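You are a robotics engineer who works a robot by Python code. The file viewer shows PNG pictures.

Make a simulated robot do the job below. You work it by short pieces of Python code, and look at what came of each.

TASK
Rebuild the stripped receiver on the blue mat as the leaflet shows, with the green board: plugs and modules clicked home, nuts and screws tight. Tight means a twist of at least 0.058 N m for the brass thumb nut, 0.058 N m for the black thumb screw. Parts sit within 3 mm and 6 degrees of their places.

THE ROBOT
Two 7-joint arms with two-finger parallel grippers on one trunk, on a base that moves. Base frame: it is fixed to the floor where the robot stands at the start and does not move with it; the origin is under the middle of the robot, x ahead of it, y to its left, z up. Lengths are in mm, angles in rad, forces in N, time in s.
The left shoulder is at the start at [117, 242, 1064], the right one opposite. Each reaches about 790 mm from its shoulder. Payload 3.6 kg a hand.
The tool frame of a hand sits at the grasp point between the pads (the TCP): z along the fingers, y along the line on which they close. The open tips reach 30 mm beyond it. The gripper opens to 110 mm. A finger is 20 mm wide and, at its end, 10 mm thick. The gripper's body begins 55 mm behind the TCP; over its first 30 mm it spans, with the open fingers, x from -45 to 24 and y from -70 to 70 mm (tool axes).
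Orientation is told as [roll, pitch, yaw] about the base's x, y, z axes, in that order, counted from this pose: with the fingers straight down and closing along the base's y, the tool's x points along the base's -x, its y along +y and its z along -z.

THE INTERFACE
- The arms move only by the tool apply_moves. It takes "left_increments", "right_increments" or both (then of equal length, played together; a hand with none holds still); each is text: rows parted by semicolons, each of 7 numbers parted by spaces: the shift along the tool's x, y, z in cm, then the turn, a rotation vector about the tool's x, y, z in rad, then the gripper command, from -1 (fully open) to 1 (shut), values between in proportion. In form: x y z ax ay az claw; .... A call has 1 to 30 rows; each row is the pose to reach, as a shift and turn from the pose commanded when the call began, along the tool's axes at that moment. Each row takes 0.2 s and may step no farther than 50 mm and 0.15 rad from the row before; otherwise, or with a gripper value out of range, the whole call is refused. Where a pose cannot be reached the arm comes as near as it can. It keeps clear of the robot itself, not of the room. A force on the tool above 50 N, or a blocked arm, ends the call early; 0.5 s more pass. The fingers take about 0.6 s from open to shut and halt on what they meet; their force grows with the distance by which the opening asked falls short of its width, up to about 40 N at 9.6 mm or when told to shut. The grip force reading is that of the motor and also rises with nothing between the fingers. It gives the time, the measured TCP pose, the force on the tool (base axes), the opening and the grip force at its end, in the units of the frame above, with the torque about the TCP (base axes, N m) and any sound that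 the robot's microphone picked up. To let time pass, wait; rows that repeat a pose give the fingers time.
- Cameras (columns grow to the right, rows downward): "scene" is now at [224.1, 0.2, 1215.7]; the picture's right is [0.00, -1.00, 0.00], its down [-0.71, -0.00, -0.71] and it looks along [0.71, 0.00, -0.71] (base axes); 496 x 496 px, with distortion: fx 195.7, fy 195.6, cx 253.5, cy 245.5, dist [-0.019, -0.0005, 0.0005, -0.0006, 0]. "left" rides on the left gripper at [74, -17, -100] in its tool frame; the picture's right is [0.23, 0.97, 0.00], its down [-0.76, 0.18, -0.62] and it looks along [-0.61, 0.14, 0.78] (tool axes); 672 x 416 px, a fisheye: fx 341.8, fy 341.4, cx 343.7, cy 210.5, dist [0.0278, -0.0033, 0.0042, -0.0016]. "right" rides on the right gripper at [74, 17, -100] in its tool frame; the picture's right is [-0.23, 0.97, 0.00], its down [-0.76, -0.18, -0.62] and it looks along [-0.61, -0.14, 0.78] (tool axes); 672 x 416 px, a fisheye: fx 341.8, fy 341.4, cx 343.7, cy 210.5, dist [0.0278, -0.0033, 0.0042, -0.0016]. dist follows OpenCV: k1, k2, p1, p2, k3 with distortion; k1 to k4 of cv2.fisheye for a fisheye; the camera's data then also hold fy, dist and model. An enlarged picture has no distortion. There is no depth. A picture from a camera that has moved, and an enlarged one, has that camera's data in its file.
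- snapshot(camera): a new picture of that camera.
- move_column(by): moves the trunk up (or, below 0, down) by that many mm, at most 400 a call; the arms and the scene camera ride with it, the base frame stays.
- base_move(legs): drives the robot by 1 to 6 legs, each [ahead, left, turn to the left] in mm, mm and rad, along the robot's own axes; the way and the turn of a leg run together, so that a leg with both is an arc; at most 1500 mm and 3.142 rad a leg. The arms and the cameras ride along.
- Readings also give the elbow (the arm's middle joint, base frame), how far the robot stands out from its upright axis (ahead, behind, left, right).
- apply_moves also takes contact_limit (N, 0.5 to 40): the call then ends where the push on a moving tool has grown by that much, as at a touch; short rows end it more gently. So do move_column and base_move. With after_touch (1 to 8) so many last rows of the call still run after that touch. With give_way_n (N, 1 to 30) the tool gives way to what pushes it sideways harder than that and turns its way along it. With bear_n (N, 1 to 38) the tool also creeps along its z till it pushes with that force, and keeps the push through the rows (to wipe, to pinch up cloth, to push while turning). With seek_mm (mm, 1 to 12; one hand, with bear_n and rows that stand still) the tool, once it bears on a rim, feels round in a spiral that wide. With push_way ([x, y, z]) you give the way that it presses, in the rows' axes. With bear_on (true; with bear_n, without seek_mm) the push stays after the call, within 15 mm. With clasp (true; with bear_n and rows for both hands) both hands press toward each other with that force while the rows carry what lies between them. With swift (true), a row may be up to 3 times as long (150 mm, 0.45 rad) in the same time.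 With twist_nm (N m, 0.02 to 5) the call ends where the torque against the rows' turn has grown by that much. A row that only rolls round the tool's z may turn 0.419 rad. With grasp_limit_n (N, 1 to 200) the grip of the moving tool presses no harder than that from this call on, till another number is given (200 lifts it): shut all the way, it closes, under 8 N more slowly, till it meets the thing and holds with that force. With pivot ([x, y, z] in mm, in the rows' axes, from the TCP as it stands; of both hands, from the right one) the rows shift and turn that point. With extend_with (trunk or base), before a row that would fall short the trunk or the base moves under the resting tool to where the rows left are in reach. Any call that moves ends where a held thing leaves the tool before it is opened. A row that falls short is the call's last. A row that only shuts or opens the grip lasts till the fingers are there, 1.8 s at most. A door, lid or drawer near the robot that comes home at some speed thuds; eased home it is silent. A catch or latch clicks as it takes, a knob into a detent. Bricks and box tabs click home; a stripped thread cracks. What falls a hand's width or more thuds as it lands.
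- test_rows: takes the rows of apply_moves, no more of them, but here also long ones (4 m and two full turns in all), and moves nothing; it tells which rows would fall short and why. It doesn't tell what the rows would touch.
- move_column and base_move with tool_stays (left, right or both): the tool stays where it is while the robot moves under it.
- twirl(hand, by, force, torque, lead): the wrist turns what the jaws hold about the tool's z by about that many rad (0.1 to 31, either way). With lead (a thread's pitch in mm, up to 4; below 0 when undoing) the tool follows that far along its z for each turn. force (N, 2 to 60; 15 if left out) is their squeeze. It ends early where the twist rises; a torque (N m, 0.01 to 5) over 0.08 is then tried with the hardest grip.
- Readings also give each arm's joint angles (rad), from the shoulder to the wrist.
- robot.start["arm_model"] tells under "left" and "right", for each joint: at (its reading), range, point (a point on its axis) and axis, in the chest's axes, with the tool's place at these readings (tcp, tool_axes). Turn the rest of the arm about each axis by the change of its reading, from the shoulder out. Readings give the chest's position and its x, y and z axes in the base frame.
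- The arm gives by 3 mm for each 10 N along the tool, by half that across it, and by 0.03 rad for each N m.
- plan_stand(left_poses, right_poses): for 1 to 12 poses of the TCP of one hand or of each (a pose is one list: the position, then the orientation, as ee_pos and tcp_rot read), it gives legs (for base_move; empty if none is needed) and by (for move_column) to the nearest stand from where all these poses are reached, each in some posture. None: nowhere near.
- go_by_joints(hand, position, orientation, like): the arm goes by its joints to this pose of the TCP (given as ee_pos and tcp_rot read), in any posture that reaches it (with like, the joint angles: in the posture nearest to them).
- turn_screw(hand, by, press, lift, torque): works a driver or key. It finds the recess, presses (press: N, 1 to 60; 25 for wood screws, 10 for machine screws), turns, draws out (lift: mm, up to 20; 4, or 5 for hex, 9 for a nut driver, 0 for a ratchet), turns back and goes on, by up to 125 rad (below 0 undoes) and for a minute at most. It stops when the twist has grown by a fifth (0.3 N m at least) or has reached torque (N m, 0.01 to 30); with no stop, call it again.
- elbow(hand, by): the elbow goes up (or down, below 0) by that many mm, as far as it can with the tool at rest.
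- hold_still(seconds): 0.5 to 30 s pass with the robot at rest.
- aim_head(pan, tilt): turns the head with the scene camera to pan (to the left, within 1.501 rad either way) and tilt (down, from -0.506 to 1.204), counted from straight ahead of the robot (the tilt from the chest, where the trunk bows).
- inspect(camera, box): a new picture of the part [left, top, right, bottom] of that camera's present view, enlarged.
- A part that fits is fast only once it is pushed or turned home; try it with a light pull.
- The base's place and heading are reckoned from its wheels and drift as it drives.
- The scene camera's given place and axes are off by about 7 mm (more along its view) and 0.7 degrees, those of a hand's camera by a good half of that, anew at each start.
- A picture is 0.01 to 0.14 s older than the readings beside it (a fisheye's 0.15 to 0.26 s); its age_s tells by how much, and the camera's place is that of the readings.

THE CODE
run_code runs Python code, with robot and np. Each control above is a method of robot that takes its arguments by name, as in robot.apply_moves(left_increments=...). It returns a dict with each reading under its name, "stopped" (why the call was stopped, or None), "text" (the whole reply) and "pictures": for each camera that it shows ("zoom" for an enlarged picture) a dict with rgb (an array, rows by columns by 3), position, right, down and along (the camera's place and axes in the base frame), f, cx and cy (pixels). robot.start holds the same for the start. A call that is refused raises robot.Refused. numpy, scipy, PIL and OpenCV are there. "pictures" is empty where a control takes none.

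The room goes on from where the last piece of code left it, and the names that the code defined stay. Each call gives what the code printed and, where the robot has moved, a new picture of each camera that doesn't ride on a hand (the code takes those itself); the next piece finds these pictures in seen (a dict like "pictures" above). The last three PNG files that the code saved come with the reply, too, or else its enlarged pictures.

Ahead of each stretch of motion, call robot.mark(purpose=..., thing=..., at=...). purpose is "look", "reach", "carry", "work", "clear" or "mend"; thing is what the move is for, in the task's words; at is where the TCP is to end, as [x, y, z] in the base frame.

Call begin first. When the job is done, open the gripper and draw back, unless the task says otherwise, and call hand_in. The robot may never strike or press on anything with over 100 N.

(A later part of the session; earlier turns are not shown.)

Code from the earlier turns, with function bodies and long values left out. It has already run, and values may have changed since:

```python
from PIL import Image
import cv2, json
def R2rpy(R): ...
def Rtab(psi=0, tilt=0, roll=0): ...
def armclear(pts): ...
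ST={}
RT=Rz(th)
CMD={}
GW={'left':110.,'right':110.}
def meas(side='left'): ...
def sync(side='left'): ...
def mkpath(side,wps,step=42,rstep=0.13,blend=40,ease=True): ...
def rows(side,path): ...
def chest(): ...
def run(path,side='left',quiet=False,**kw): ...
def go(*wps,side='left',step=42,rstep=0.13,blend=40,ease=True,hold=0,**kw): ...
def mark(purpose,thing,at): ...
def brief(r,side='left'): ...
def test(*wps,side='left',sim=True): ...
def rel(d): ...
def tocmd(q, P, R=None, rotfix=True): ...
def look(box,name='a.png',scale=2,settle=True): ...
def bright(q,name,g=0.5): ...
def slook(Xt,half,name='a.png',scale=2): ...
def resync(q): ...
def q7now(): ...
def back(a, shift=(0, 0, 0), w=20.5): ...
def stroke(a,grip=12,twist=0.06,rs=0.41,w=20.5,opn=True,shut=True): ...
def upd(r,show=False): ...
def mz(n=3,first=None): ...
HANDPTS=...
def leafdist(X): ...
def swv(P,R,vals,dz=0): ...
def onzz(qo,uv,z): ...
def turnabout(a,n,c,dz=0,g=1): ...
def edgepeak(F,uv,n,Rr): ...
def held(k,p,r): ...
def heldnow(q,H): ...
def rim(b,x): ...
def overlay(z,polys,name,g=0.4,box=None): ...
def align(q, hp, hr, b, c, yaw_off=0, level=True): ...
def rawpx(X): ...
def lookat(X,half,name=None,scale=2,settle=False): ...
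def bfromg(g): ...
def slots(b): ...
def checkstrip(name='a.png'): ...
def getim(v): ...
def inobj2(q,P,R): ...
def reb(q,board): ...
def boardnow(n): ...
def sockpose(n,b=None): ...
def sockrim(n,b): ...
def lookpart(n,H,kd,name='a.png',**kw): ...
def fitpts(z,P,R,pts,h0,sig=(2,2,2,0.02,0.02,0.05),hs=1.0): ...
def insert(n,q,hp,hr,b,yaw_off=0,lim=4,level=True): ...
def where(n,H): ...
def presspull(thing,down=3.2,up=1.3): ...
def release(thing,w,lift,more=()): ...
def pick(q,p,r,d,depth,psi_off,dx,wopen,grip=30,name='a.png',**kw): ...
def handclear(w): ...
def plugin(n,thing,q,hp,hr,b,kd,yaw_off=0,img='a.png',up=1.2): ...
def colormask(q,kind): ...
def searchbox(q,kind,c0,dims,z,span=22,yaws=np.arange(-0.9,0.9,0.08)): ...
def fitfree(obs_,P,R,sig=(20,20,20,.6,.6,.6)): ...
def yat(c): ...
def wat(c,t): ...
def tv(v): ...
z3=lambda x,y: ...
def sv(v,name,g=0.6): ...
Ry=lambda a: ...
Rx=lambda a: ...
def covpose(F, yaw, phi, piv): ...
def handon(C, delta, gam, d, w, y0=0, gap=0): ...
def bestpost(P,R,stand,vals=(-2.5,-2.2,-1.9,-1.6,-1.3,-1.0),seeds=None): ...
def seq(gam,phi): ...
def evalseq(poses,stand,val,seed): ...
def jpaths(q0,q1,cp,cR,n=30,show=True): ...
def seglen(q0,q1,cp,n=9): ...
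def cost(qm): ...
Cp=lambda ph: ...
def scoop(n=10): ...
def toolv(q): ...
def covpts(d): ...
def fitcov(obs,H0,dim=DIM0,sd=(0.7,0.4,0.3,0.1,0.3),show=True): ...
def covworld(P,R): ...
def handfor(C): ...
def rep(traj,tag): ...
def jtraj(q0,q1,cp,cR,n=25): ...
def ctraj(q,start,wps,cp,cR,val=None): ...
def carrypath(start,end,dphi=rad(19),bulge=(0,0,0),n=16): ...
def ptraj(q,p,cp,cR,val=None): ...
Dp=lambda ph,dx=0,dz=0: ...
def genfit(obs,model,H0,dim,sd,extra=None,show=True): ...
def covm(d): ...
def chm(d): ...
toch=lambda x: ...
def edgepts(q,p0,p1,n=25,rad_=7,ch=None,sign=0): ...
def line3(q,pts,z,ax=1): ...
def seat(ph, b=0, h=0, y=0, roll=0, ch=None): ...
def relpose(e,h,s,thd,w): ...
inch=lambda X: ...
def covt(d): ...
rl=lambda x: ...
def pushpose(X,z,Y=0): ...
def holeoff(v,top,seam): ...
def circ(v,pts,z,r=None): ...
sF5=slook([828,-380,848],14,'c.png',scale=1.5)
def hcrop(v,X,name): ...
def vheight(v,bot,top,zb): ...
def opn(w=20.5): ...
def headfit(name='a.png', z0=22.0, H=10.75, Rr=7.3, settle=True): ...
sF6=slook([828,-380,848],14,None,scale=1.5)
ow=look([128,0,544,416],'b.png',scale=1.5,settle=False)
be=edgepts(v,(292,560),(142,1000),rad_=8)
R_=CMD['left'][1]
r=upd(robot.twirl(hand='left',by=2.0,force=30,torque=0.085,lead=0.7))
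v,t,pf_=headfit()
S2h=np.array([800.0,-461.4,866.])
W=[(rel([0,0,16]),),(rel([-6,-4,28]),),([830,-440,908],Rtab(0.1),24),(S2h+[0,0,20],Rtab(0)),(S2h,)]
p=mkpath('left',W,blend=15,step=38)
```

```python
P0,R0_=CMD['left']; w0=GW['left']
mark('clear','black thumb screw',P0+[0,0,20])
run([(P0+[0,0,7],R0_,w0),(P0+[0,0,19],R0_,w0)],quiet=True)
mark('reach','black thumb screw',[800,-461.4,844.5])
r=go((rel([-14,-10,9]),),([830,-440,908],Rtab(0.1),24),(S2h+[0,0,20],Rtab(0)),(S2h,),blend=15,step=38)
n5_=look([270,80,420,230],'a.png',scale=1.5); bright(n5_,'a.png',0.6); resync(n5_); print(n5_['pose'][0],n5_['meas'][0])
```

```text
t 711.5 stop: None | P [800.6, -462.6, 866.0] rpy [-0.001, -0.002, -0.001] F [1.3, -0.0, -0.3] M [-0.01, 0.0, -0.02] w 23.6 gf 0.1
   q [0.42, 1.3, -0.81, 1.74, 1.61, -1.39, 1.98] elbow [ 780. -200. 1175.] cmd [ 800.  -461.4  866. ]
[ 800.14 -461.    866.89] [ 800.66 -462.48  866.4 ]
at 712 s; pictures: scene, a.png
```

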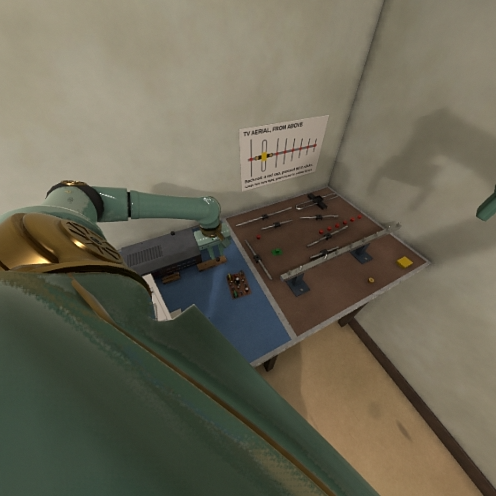

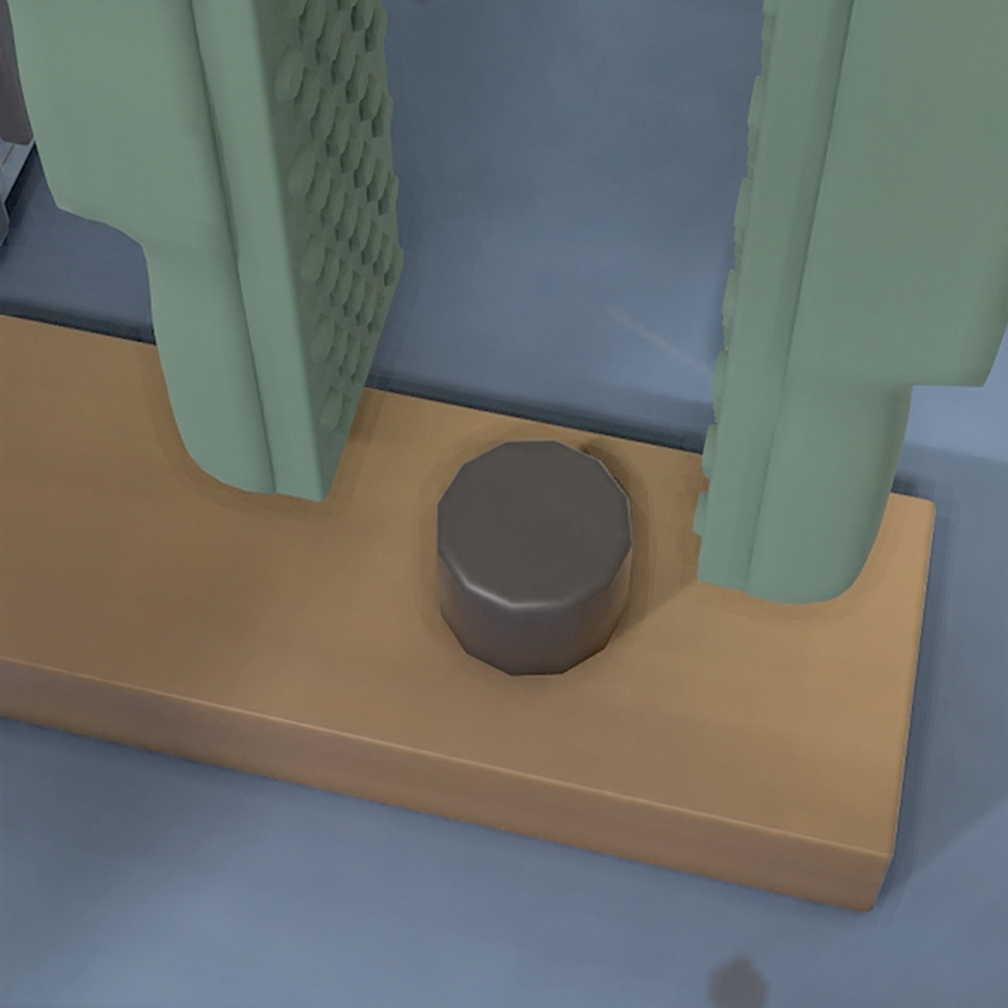

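```python
TOP=[(506,442),(556,441),(600,461),(629,501),(631,547),(609,586),(562,606),(512,605),(464,584),(438,542),(438,499),(462,461)]
c_,r_,e_=circ(n5_,TOP,823.5); print(c_,r_,e_)
G,RG=tocmd(n5_,np.r_[c_,844.8],Rtab(0))
go((G+[0,0,11],RG,22),(G,),step=12,blend=3,quiet=True)
r=go((None,None,0),grasp_limit_n=20,ease=False,hold=1)
n6_=look([290,100,400,210],'a.png',scale=1.5); bright(n6_,'a.png',0.6); print(n6_['pose'][0]); resync(n6_)
HLf=np.array([973.6,-215.8,855.6])
Wc=[(rel([0,0,66]),Rtab(0.1)),([880,-345,920],Rtab(0.9)),(HLf+[-8,-8,32.7+6+12],Rtab(1.58)),(HLf+[0,0,32.7+6+8],Rtab(1.62))]
test((rel([0,0,14]),),*Wc)
```

```text
[ 799.16 -460.86] 7.2571853682135785 0.1728882282900686
t 714.3 stop: None | P [798.9, -460.9, 843.4] rpy [0.001, 0.002, -0.004] F [-0.5, 0.2, 1.1] M [-0.0, 0.05, 0.02] w 13.9 gf 19.2
   q [0.4, 1.26, -0.82, 1.69, 1.57, -1.35, 1.96] elbow [ 775. -204. 1162.] cmd [ 799.4 -461.6  844.6]
[ 798.57 -461.32  844.  ]
test: every row is in reach
 sim: err 0.0 q [0.28, 1.74, -1.21, 1.24, 2.48, -0.86, 2.28] elbow [ 776. -149. 1293.] d 523 leaflet clearance 146
at 715 s; pictures: scene, a.png
```

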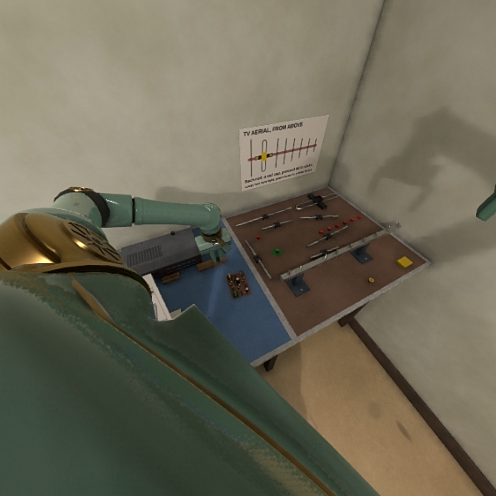

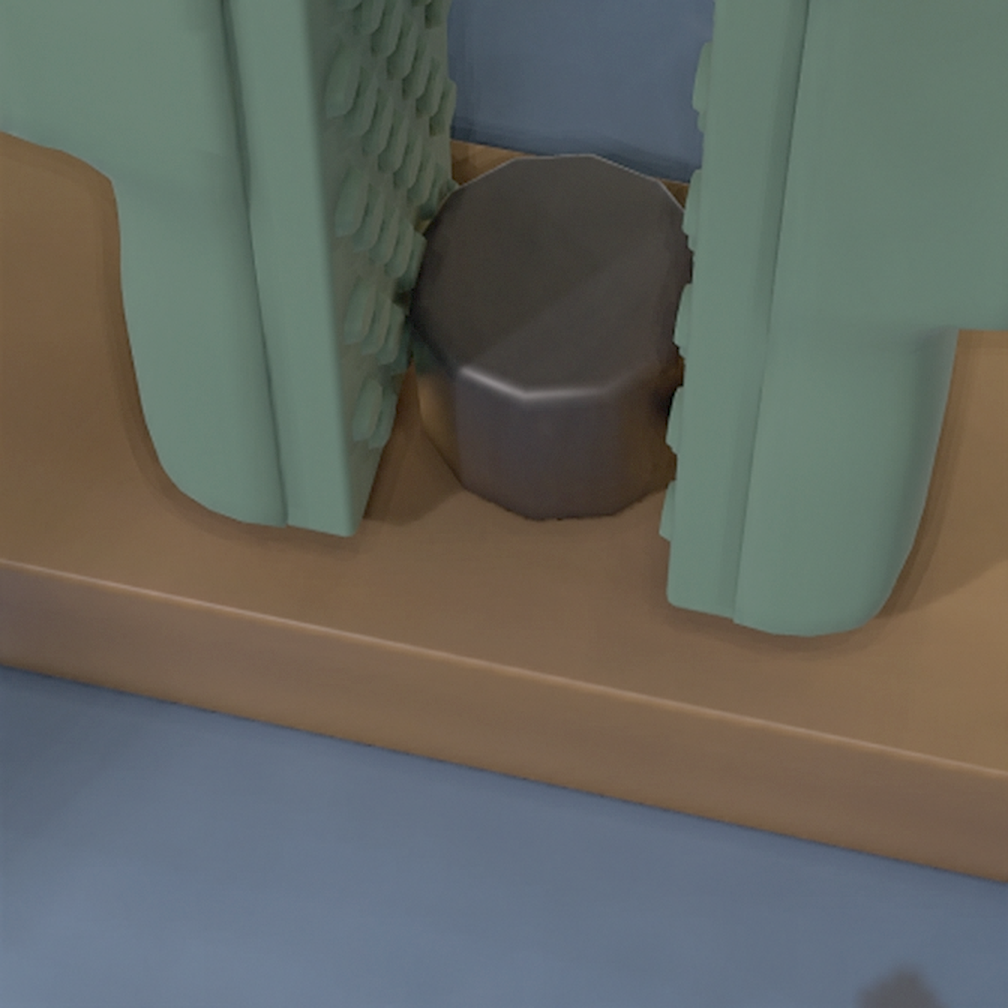

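```python
mark('carry','black thumb screw',HLf+[0,0,34])
P0,R0_=CMD['left']
p=[(P0+[0,0,5],R0_,0),(P0+[0,0,14],R0_,0)]; CMD['left']=p[-1][:2]
Wc=[(P0+[0,0,64],Rtab(0.1)),([880,-345,920],Rtab(0.9)),(HLf+[-8,-8,31+6+12],Rtab(1.58)),(HLf+[0,0,31+6+9.5],Rtab(1.62))]
p+=mkpath('left',Wc,blend=15,rstep=0.145); CMD['left']=(P0,R0_)
r=run(p)
o5_=look([290,80,410,200],'a.png',scale=1.5); bright(o5_,'a.png',0.55); resync(o5_)
o6_=look([128,0,544,416],'b.png',scale=1.5,settle=False); bright(o6_,'b.png',0.55); print(o5_['pose'][0],o5_['meas'][0],R2rpy(o5_['pose'][1]).round(4).tolist(),R2rpy(o5_['meas'][1]).round(4).tolist())
so=slook(meas()[0]-[0,0,38],9,'c.png',scale=1.5); bright(so,'c.png',0.6)
```

```text
t 718.2 stop: None | P [973.6, -214.0, 900.6] rpy [0.001, -0.001, 1.625] F [0.2, 1.1, -0.1] M [-0.0, -0.01, -0.02] w 13.6 gf 18.8
   q [0.27, 1.74, -1.22, 1.24, 2.48, -0.85, 2.28] elbow [ 779. -149. 1296.] cmd [ 973.6 -215.8  902.1]
[ 973.39 -213.47  900.04] [ 973.31 -214.34  900.7 ] [-0.0007, -0.0034, 1.6238] [-0.003, -0.001, 1.625]
at 719 s; pictures: scene, a.png, b.png, c.png
```

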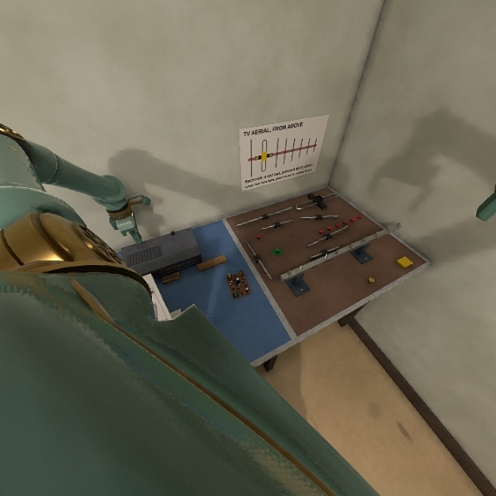

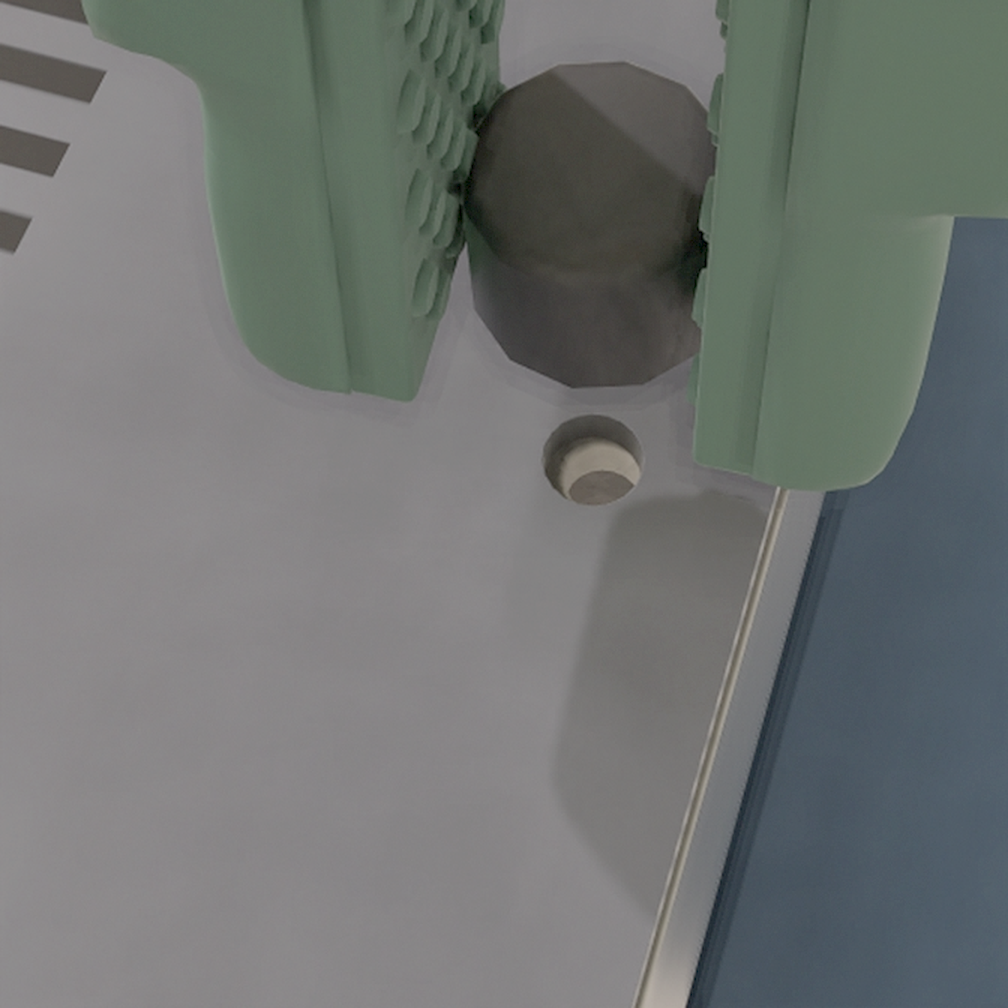

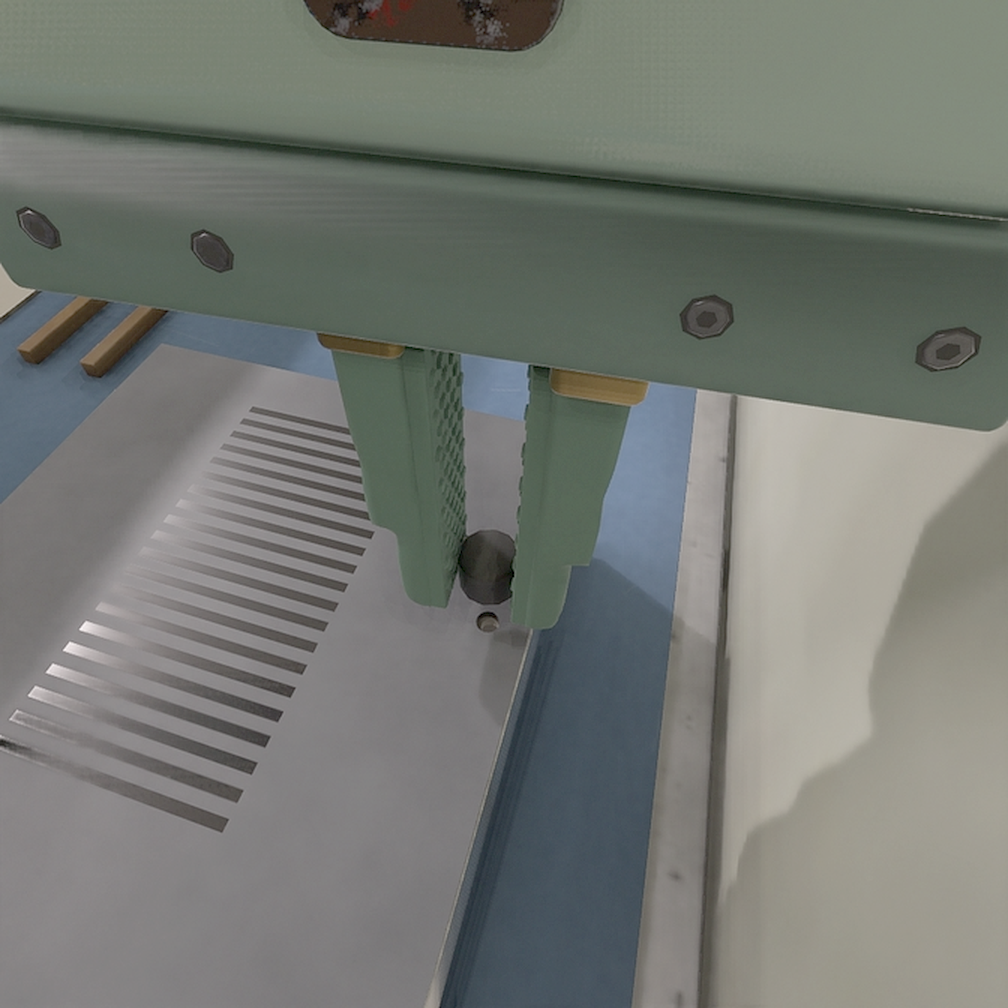

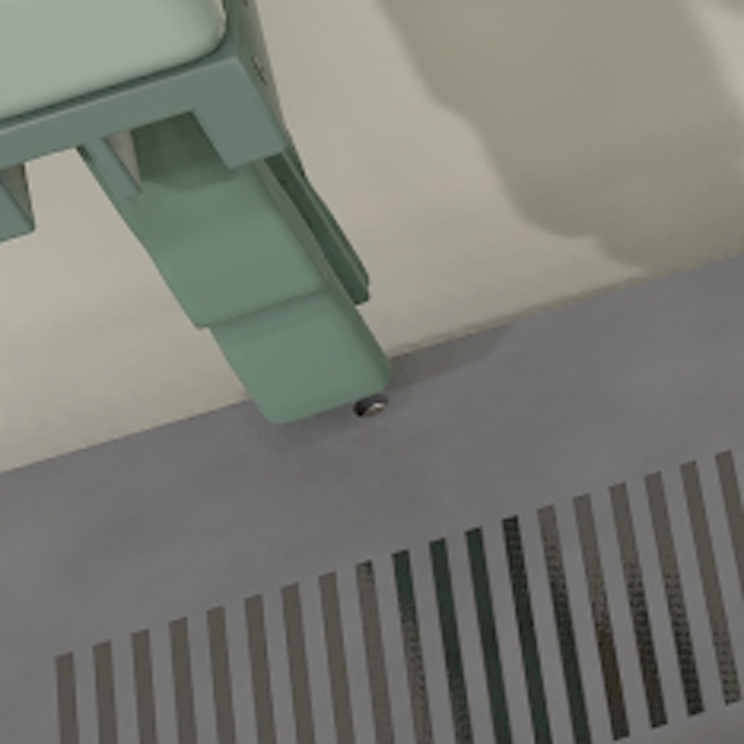

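```python
v6=toolv(n6_)
TOP=[(516,158),(588,155),(655,179),(604,389),(525,396),(460,371),(425,235),(460,186)]
for z in (19,20,21): c_,r_,e_=circ(v6,TOP,z); print('head',z,c_.round(2),round(r_,2))
RIM=[(543,460),(553,487),(575,502),(595,505),(622,498),(640,478),(643,455),(630,427),(595,415),(560,427)]
le=edgepts(o6_,(170,345),(335,380),rad_=6)
for z in (854,855,856,857):
    c_,r_,e_=circ(o5_,RIM,z); X=np.array([onzz(o6_,p_,z) for p_ in le]); ve=onzz(o6_,(223,831),z)
    print(z,c_.round(2),round(r_,2),'to left edge',round(X[:,1].mean()+(c_[0]-X[:,0].mean())*-0.014-c_[1],2),'to vent',round(c_[1]-ve[1]-(c_[0]-ve[0])*-0.014,2))
Pt,Rt=o5_['pose']; print('screw axis at tip',Pt+Rt@[-0.5,0,37])
# scene check: the hole against the front finger's tip, with the same offset as found for the first screw
ft=(Pt+Rt@[0,13,29.5]); print('scene: hole',onzz(so,(371,405),855.3),'finger tip',onzz(so,(332,404),ft[2]),'true',ft)
```

```text
head 19 [-0.22 -0.07] 6.95
head 20 [-0.87  0.06] 7.01
head 21 [-1.51  0.19] 7.07
854 [ 974.41 -216.16] 3.01 to left edge 74.18 to vent 62.63
855 [ 974.54 -216.66] 2.99 to left edge 73.67 to vent 62.2
856 [ 974.67 -217.17] 2.96 to left edge 73.16 to vent 61.77
857 [ 974.8  -217.67] 2.94 to left edge 72.65 to vent 61.34
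screw axis at tip [ 973.39 -212.85  863.04]
scene: hole [ 974.04 -214.76  855.3 ] finger tip [ 959.77 -213.11  870.53] true [ 960.43 -214.06  870.53]
at 719 s; pictures: none, as the robot has not moved
```

```python
SC2=np.array([-0.6,0.0,19.6]); z0_=(o5_['meas'][0][2]+o5_['pose'][0][2])/2
r=go((rel([1.5,-3.4,-3.5]),),(rel([1.5,-3.4,-14]),),step=2.2,contact_limit=3,blend=0.5)
o7_=look([290,100,400,210],'a.png',scale=1.5); bright(o7_,'a.png',0.55); print('down',z0_-o7_['meas'][0][2],o5_['pose'][0]-o7_['pose'][0],RT.T@np.array(ST['left_mean force']))
```

```text
t 721.1 stop: stopped in row 9 (left hand): the force on the tool changed by as much as was asked; the commanded pose now lies on the row's line, as far along as the tool got | P [975.4, -218.6, 890.6] rpy [-0.003, -0.001, 1.625] F [0.9, -1.2, -0.8] M [-0.01, -0.02, 0.0] w 13.5 gf 18.8
   q [0.27, 1.7, -1.2, 1.21, 2.46, -0.85, 2.29] elbow [ 778. -151. 1280.] cmd [ 975.4 -218.6  890.6]
   > stopped in row 9 (left hand): the force on the tool changed by as much as was asked; the commanded pose now lies on the row's line, as far along as the tool got
down 9.768054389555573 [-0.75  4.08 10.61] [ 1.74 -0.61 -1.42]
at 722 s; pictures: scene, a.png
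```

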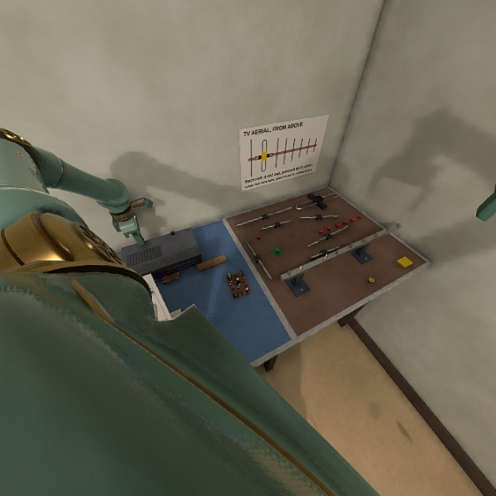

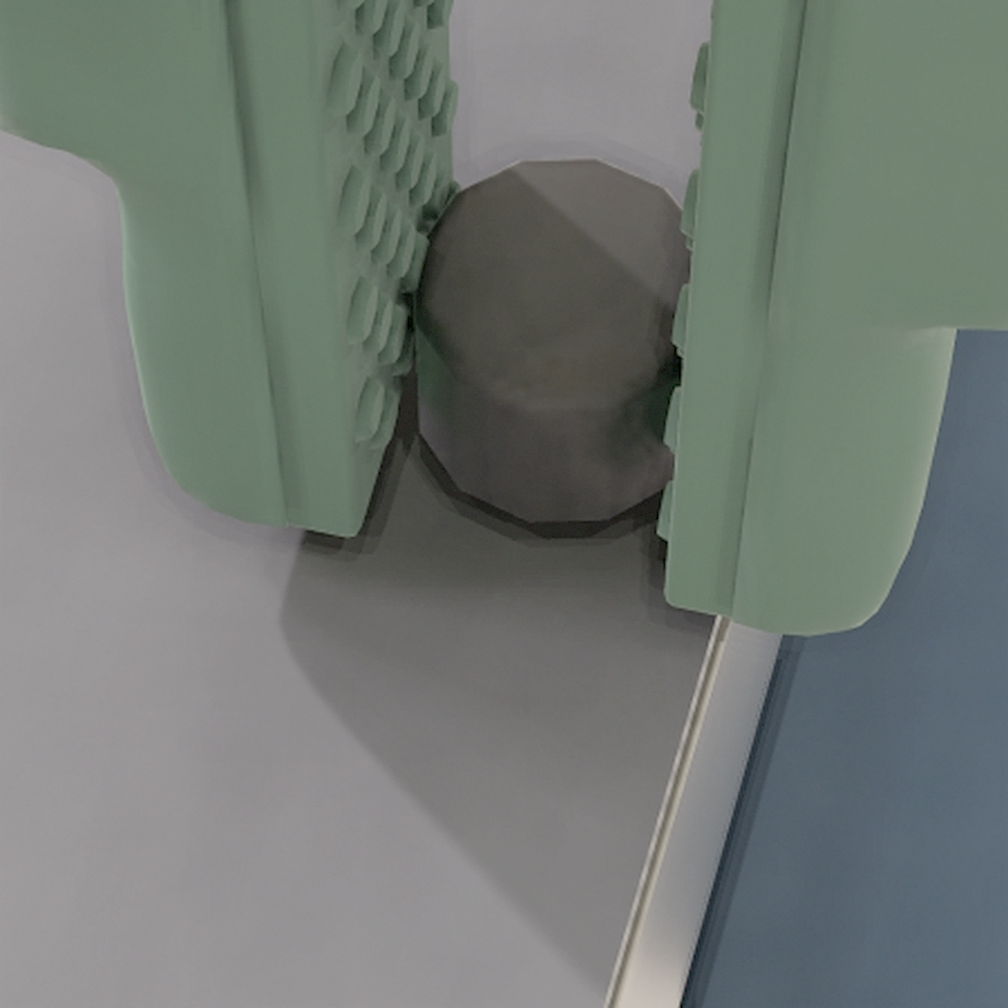

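```python
mark('work','black thumb screw',meas()[0]-[0,0,2])
SC2=np.array([-1.3,0.0,21.0]); q70=q7now()
r=upd(robot.apply_moves(left_increments=turnabout(3.8,10,SC2),bear_n=2.5,twist_nm=0.06,grasp_limit_n=20)); sync(); GW['left']=0; brief(r); tot2=q70-q7now(); print('turned',tot2)
if not r['stopped']:
    opn(); r=back(3.8,shift=(-1.3,0,-0.3)); brief(r)
v,t,pf_=headfit()
def showhead(v,pf_,name='a.png'):
    im=(np.clip(v['img']/255.,0,1)**0.55*255).astype(np.uint8)
    for s_ in pf_([0,0,22]):
        for u_ in s_: cv2.circle(im,tuple(np.round(u_).astype(int)),2,(255,0,0),-1)
    Image.fromarray(im).save(name); print(v['pose'][0],v['meas'][0])
showhead(v,pf_)
```

```text
t 724.0 stop: None | P [975.6, -214.2, 889.0] rpy [0.0, 0.003, -2.177] F [1.1, 4.4, 2.2] M [0.11, -0.05, 0.0] w 13.5 gf 18.6
   q [0.58, 1.69, -1.45, 1.2, 2.4, -0.89, -1.48] elbow [ 773. -144. 1274.] cmd [ 975.6 -214.2  889. ]
turned 3.7649999999999997
t 728.1 stop: None | P [973.1, -218.0, 888.4] rpy [0.0, 0.0, 1.628] F [-0.8, 0.5, -0.1] M [0.02, 0.02, -0.01] w 20.4 gf 0.1
   q [0.17, 1.71, -1.13, 1.21, 2.5, -0.83, 2.26] elbow [ 778. -154. 1284.] cmd [ 974.9 -215.3  889.3]
[ 974.58 -215.68  890.53] [ 973.65 -218.08  888.7 ]
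at 729 s; pictures: scene, a.png
```

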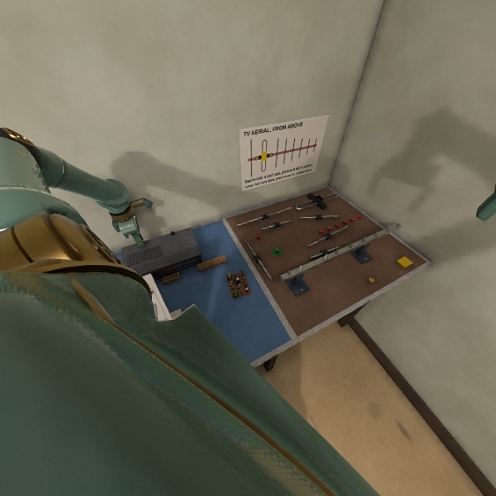

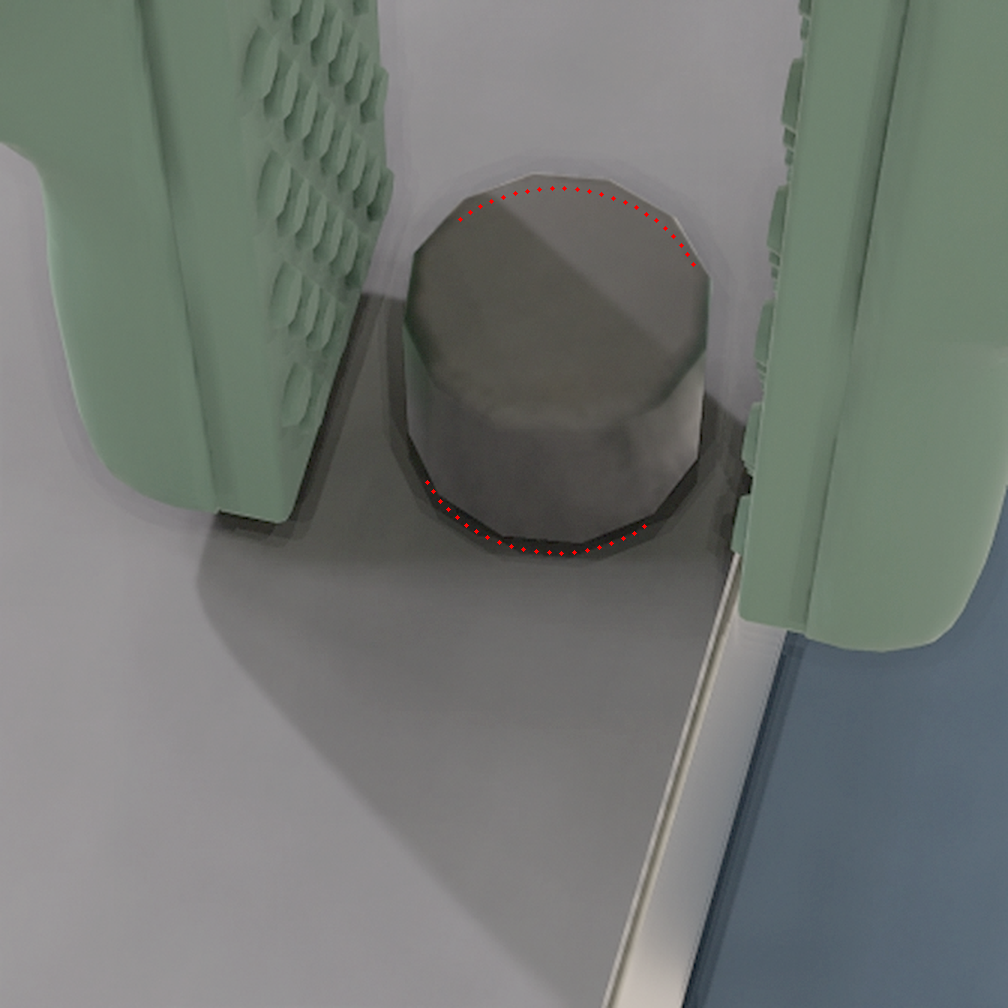

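```python
for i_ in range(7):
    q70=q7now(); r=stroke(3.8,grip=20,twist=0.06); tot2+=q70-q7now()
    if r['stopped'] or np.linalg.norm(r['left_ft_force'])>6 or ST['left_joint angles'][4]>2.78: break
    r=back(3.8,shift=(0,0,-0.3))
print('total',tot2); brief(r)
v,t,pf_=headfit(); showhead(v,pf_)
```

```text
stroke t 732.2 turned 3.75 Mz -0.02 F [-0.1, -0.9, 0.8] w 20.1 None
stroke t 738.0 turned 3.75 Mz 0.03 F [0.0, 0.7, 0.0] w 20.6 None
stroke t 743.9 turned 3.75 Mz 0.02 F [-0.5, 0.5, -0.5] w 20.6 None
stroke t 749.8 turned 3.75 Mz 0.02 F [0.0, -0.7, 0.4] w 20.6 None
stroke t 755.4 turned 3.75 Mz -0.01 F [0.2, -0.1, -0.2] w 20.5 None
stroke t 760.6 turned 2.96 Mz 0.02 F [1.5, -0.8, 0.2] w 13.8 stopped in row 11 (left hand): the torque grew by the amount asked; the commanded pose is now the measured one
total 25.464
t 760.6 stop: stopped in row 11 (left hand): the torque grew by the amount asked; the commanded pose is now the measured one | P [974.6, -216.6, 887.9] rpy [0.001, -0.001, -1.386] F [1.1, -1.3, 0.2] M [-0.03, -0.04, 0.02] w 13.8 gf 19.5
   q [0.45, 1.7, -1.35, 1.22, 2.43, -0.87, -0.7] elbow [ 776. -148. 1276.] cmd [ 974.6 -216.6  887.9]
   > stopped in row 11 (left hand): the torque grew by the amount asked; the commanded pose is now the measured one
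[ 975.02 -216.84  887.94] [ 974.64 -216.53  887.9 ]
at 761 s; pictures: scene, a.png
```

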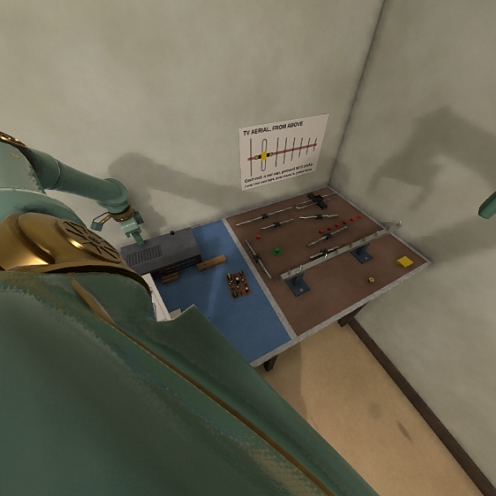

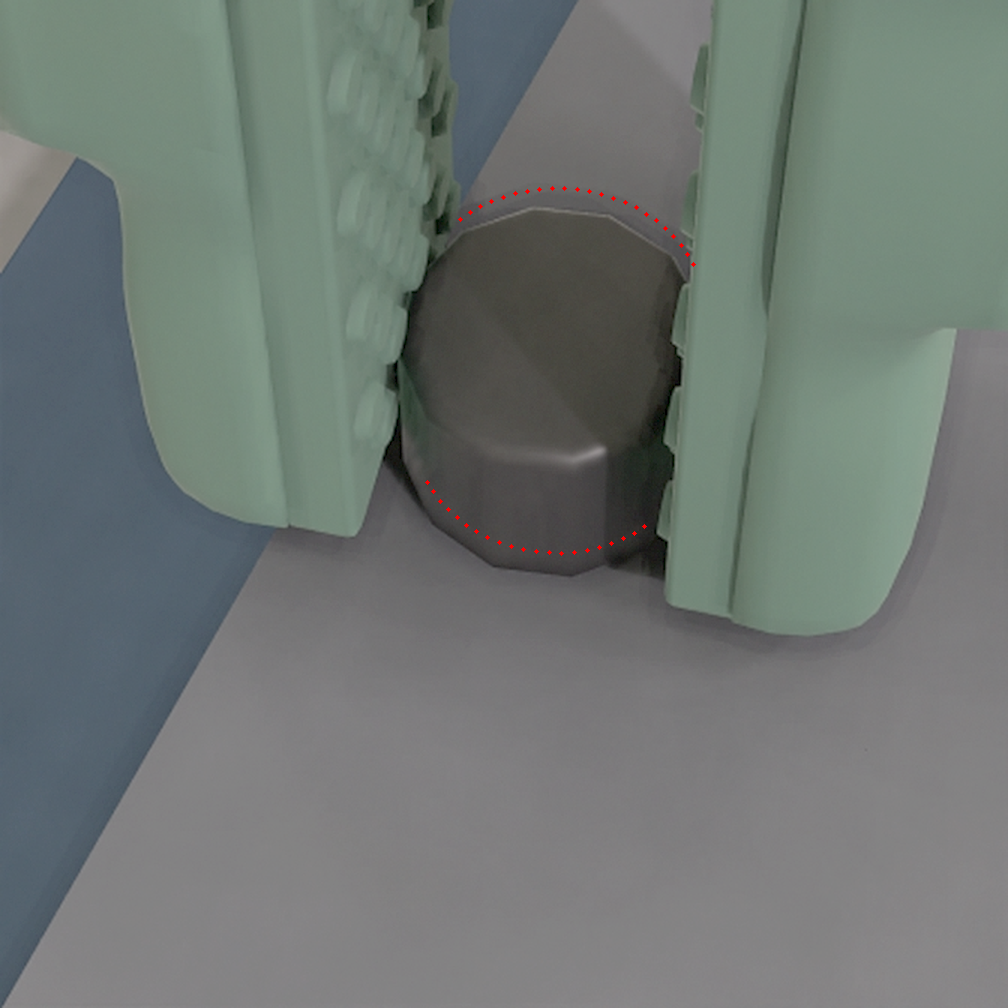

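```python
opn(); r=back(2.3,shift=(0,0,0.3)); print(q7now())
v,t,pf_=headfit(settle=False); bright(v,'a.png',0.55)
r=upd(robot.twirl(hand='left',by=2.0,force=30,torque=0.085,lead=0.7)); sync(); GW['left']=r['left_gripper_width']; brief(r)
v,t,pf_=headfit(); bright(v,'b.png',0.55)
```

```text
1.553
t 773.6 stop: the twist at the wrist rose to the torque asked for | P [974.4, -216.7, 888.2] rpy [0.01, 0.001, 0.669] F [1.2, -0.0, -0.4] M [0.03, 0.02, -0.01] w 22.1 gf 0.1
   q [0.23, 1.71, -1.17, 1.21, 2.48, -0.86, 1.32] elbow [ 779. -155. 1280.] cmd [ 974.4 -216.7  888.2]
   > fingers rolled: 0.209
   > strokes: 2
   > stopped: the twist at the wrist rose to the torque asked for
at 774 s; pictures: scene, a.png, b.png
```

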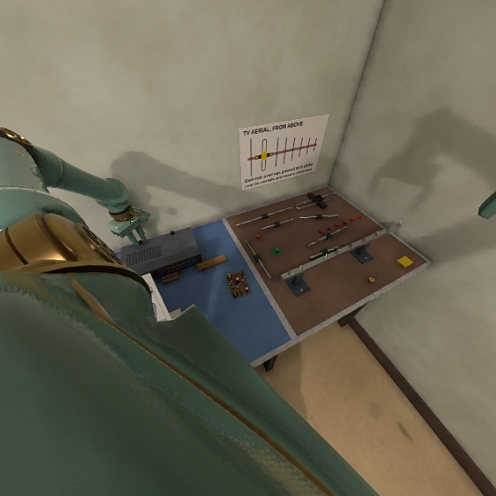

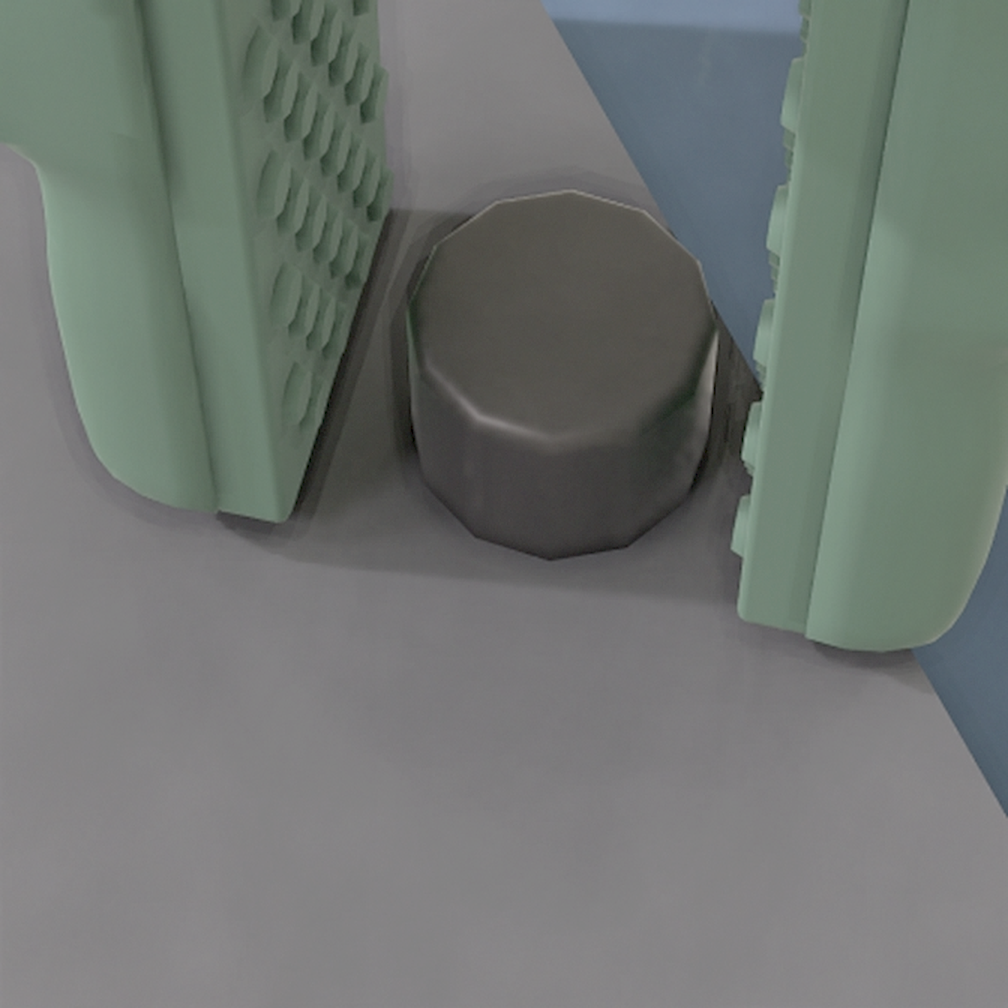

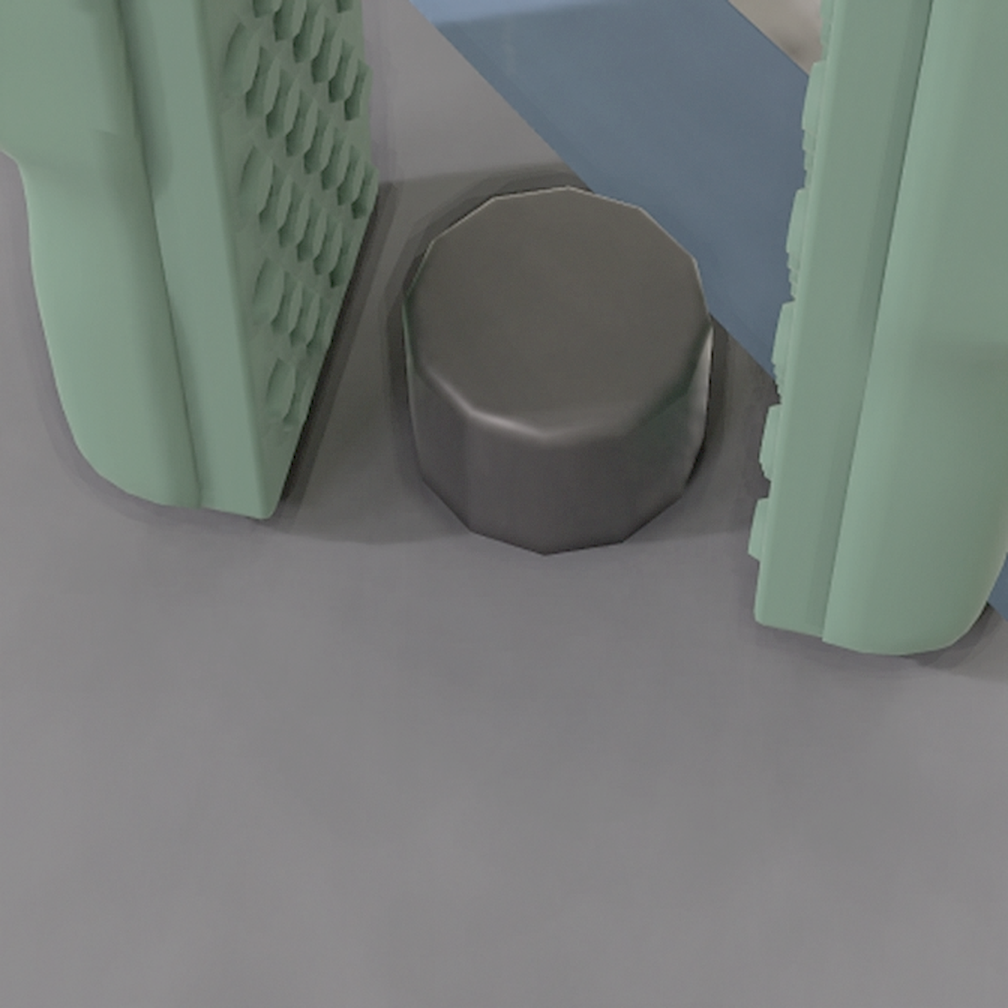

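```python
resync(v); P0,R0_=CMD['left']; w0=GW['left']
End=np.array([850,-270,1075.])
W=[(P0+[-4,0,45],),(End,Rtab(0.0),80)]
p=[(P0+[0,0,7],R0_,w0),(P0+[0,0,19],R0_,w0)]; CMD['left']=p[-1][:2]; p+=mkpath('left',W,blend=20,step=40); CMD['left']=(P0,R0_)
cpU,cRU=chest(); tr,qs,me=ptraj(np.array(ST['left_joint angles']),p,cpU,cRU); t=robot.test_rows(left_increments=rows('left',p))['text']; mcl=min(armclear(x[2]) for x in tr); print(t,mcl,qs[-1].round(2),min(leafdist(P+R@h) for P,R,g in p for h in HANDPTS))
if t.strip()=='every row is in reach' and mcl>100:
    mark('clear','receiver',End); r=run(p)
    F1v=look([0,0,416,416],'a.png',scale=1.5); F2v=look([128,0,544,416],'a.png',scale=1.5,settle=False); bright(F2v,'a.png',0.6)
    sE=slook([880,-320,840],52,'b.png',scale=2); bright(sE,'b.png',0.6)
    sF7=slook([828,-380,848],14,'c.png',scale=1.5); bright(sF7,'c.png',0.55)
```

```text
every row is in reach 208.16180133062505 [ 0.4   2.34 -1.09  2.03  2.4  -0.91  1.1 ] 163.68567438844488
t 776.4 stop: None | P [850.1, -270.3, 1073.3] rpy [-0.0, -0.007, -0.003] F [-0.0, 0.2, -0.1] M [-0.02, -0.0, 0.03] w 80.2 gf 0.0
   q [0.4, 2.35, -1.1, 2.04, 2.38, -0.9, 1.1] elbow [ 686. -123. 1457.] cmd [ 850. -270. 1075.]
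at 777 s; pictures: scene, a.png, b.png, c.png
```

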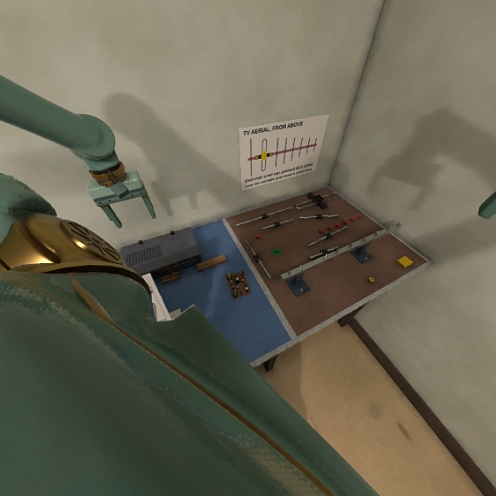

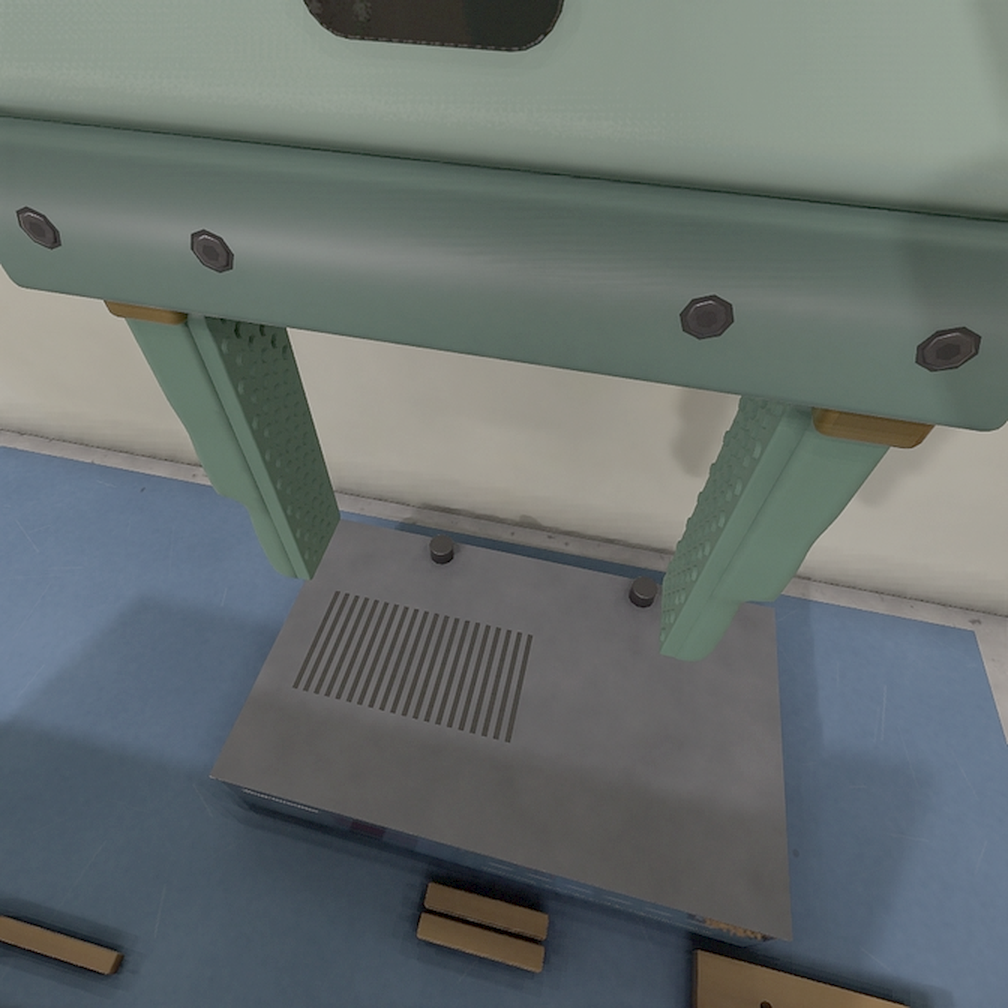

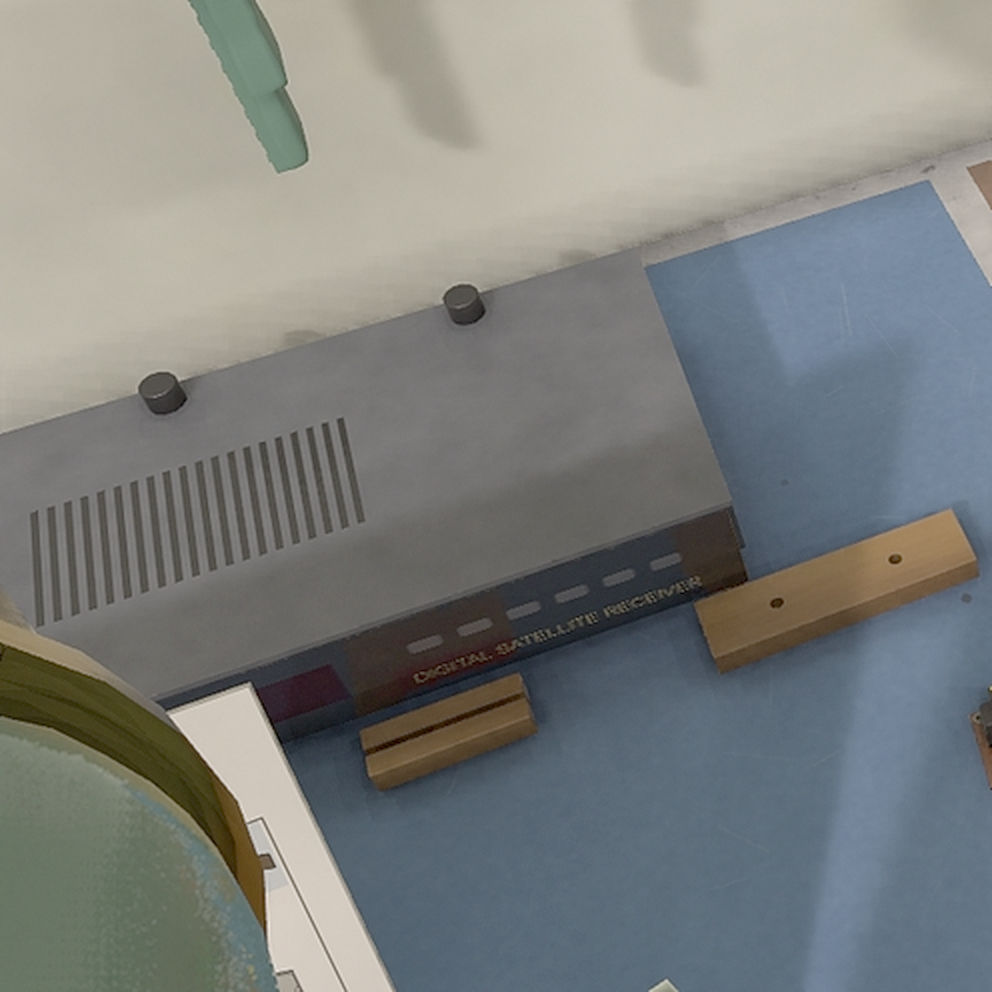

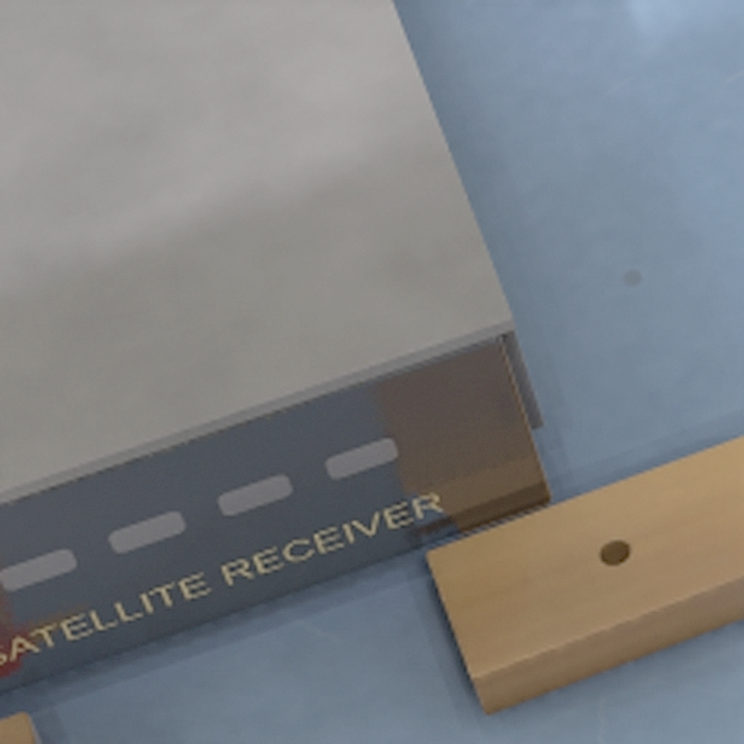

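```python
r = robot.snapshot(camera="scene")
from PIL import Image
p = r["pictures"]["scene"]
Image.fromarray(p["rgb"]).resize((992,992), Image.LANCZOS).save("final_scene.png")
r2 = robot.snapshot(camera="left")
Image.fromarray(r2["pictures"]["left"]["rgb"]).save("final_left.png")
print(r["text"][:1500])
```

```text
taken
at 777 s; pictures: final_scene.png, final_left.png
```

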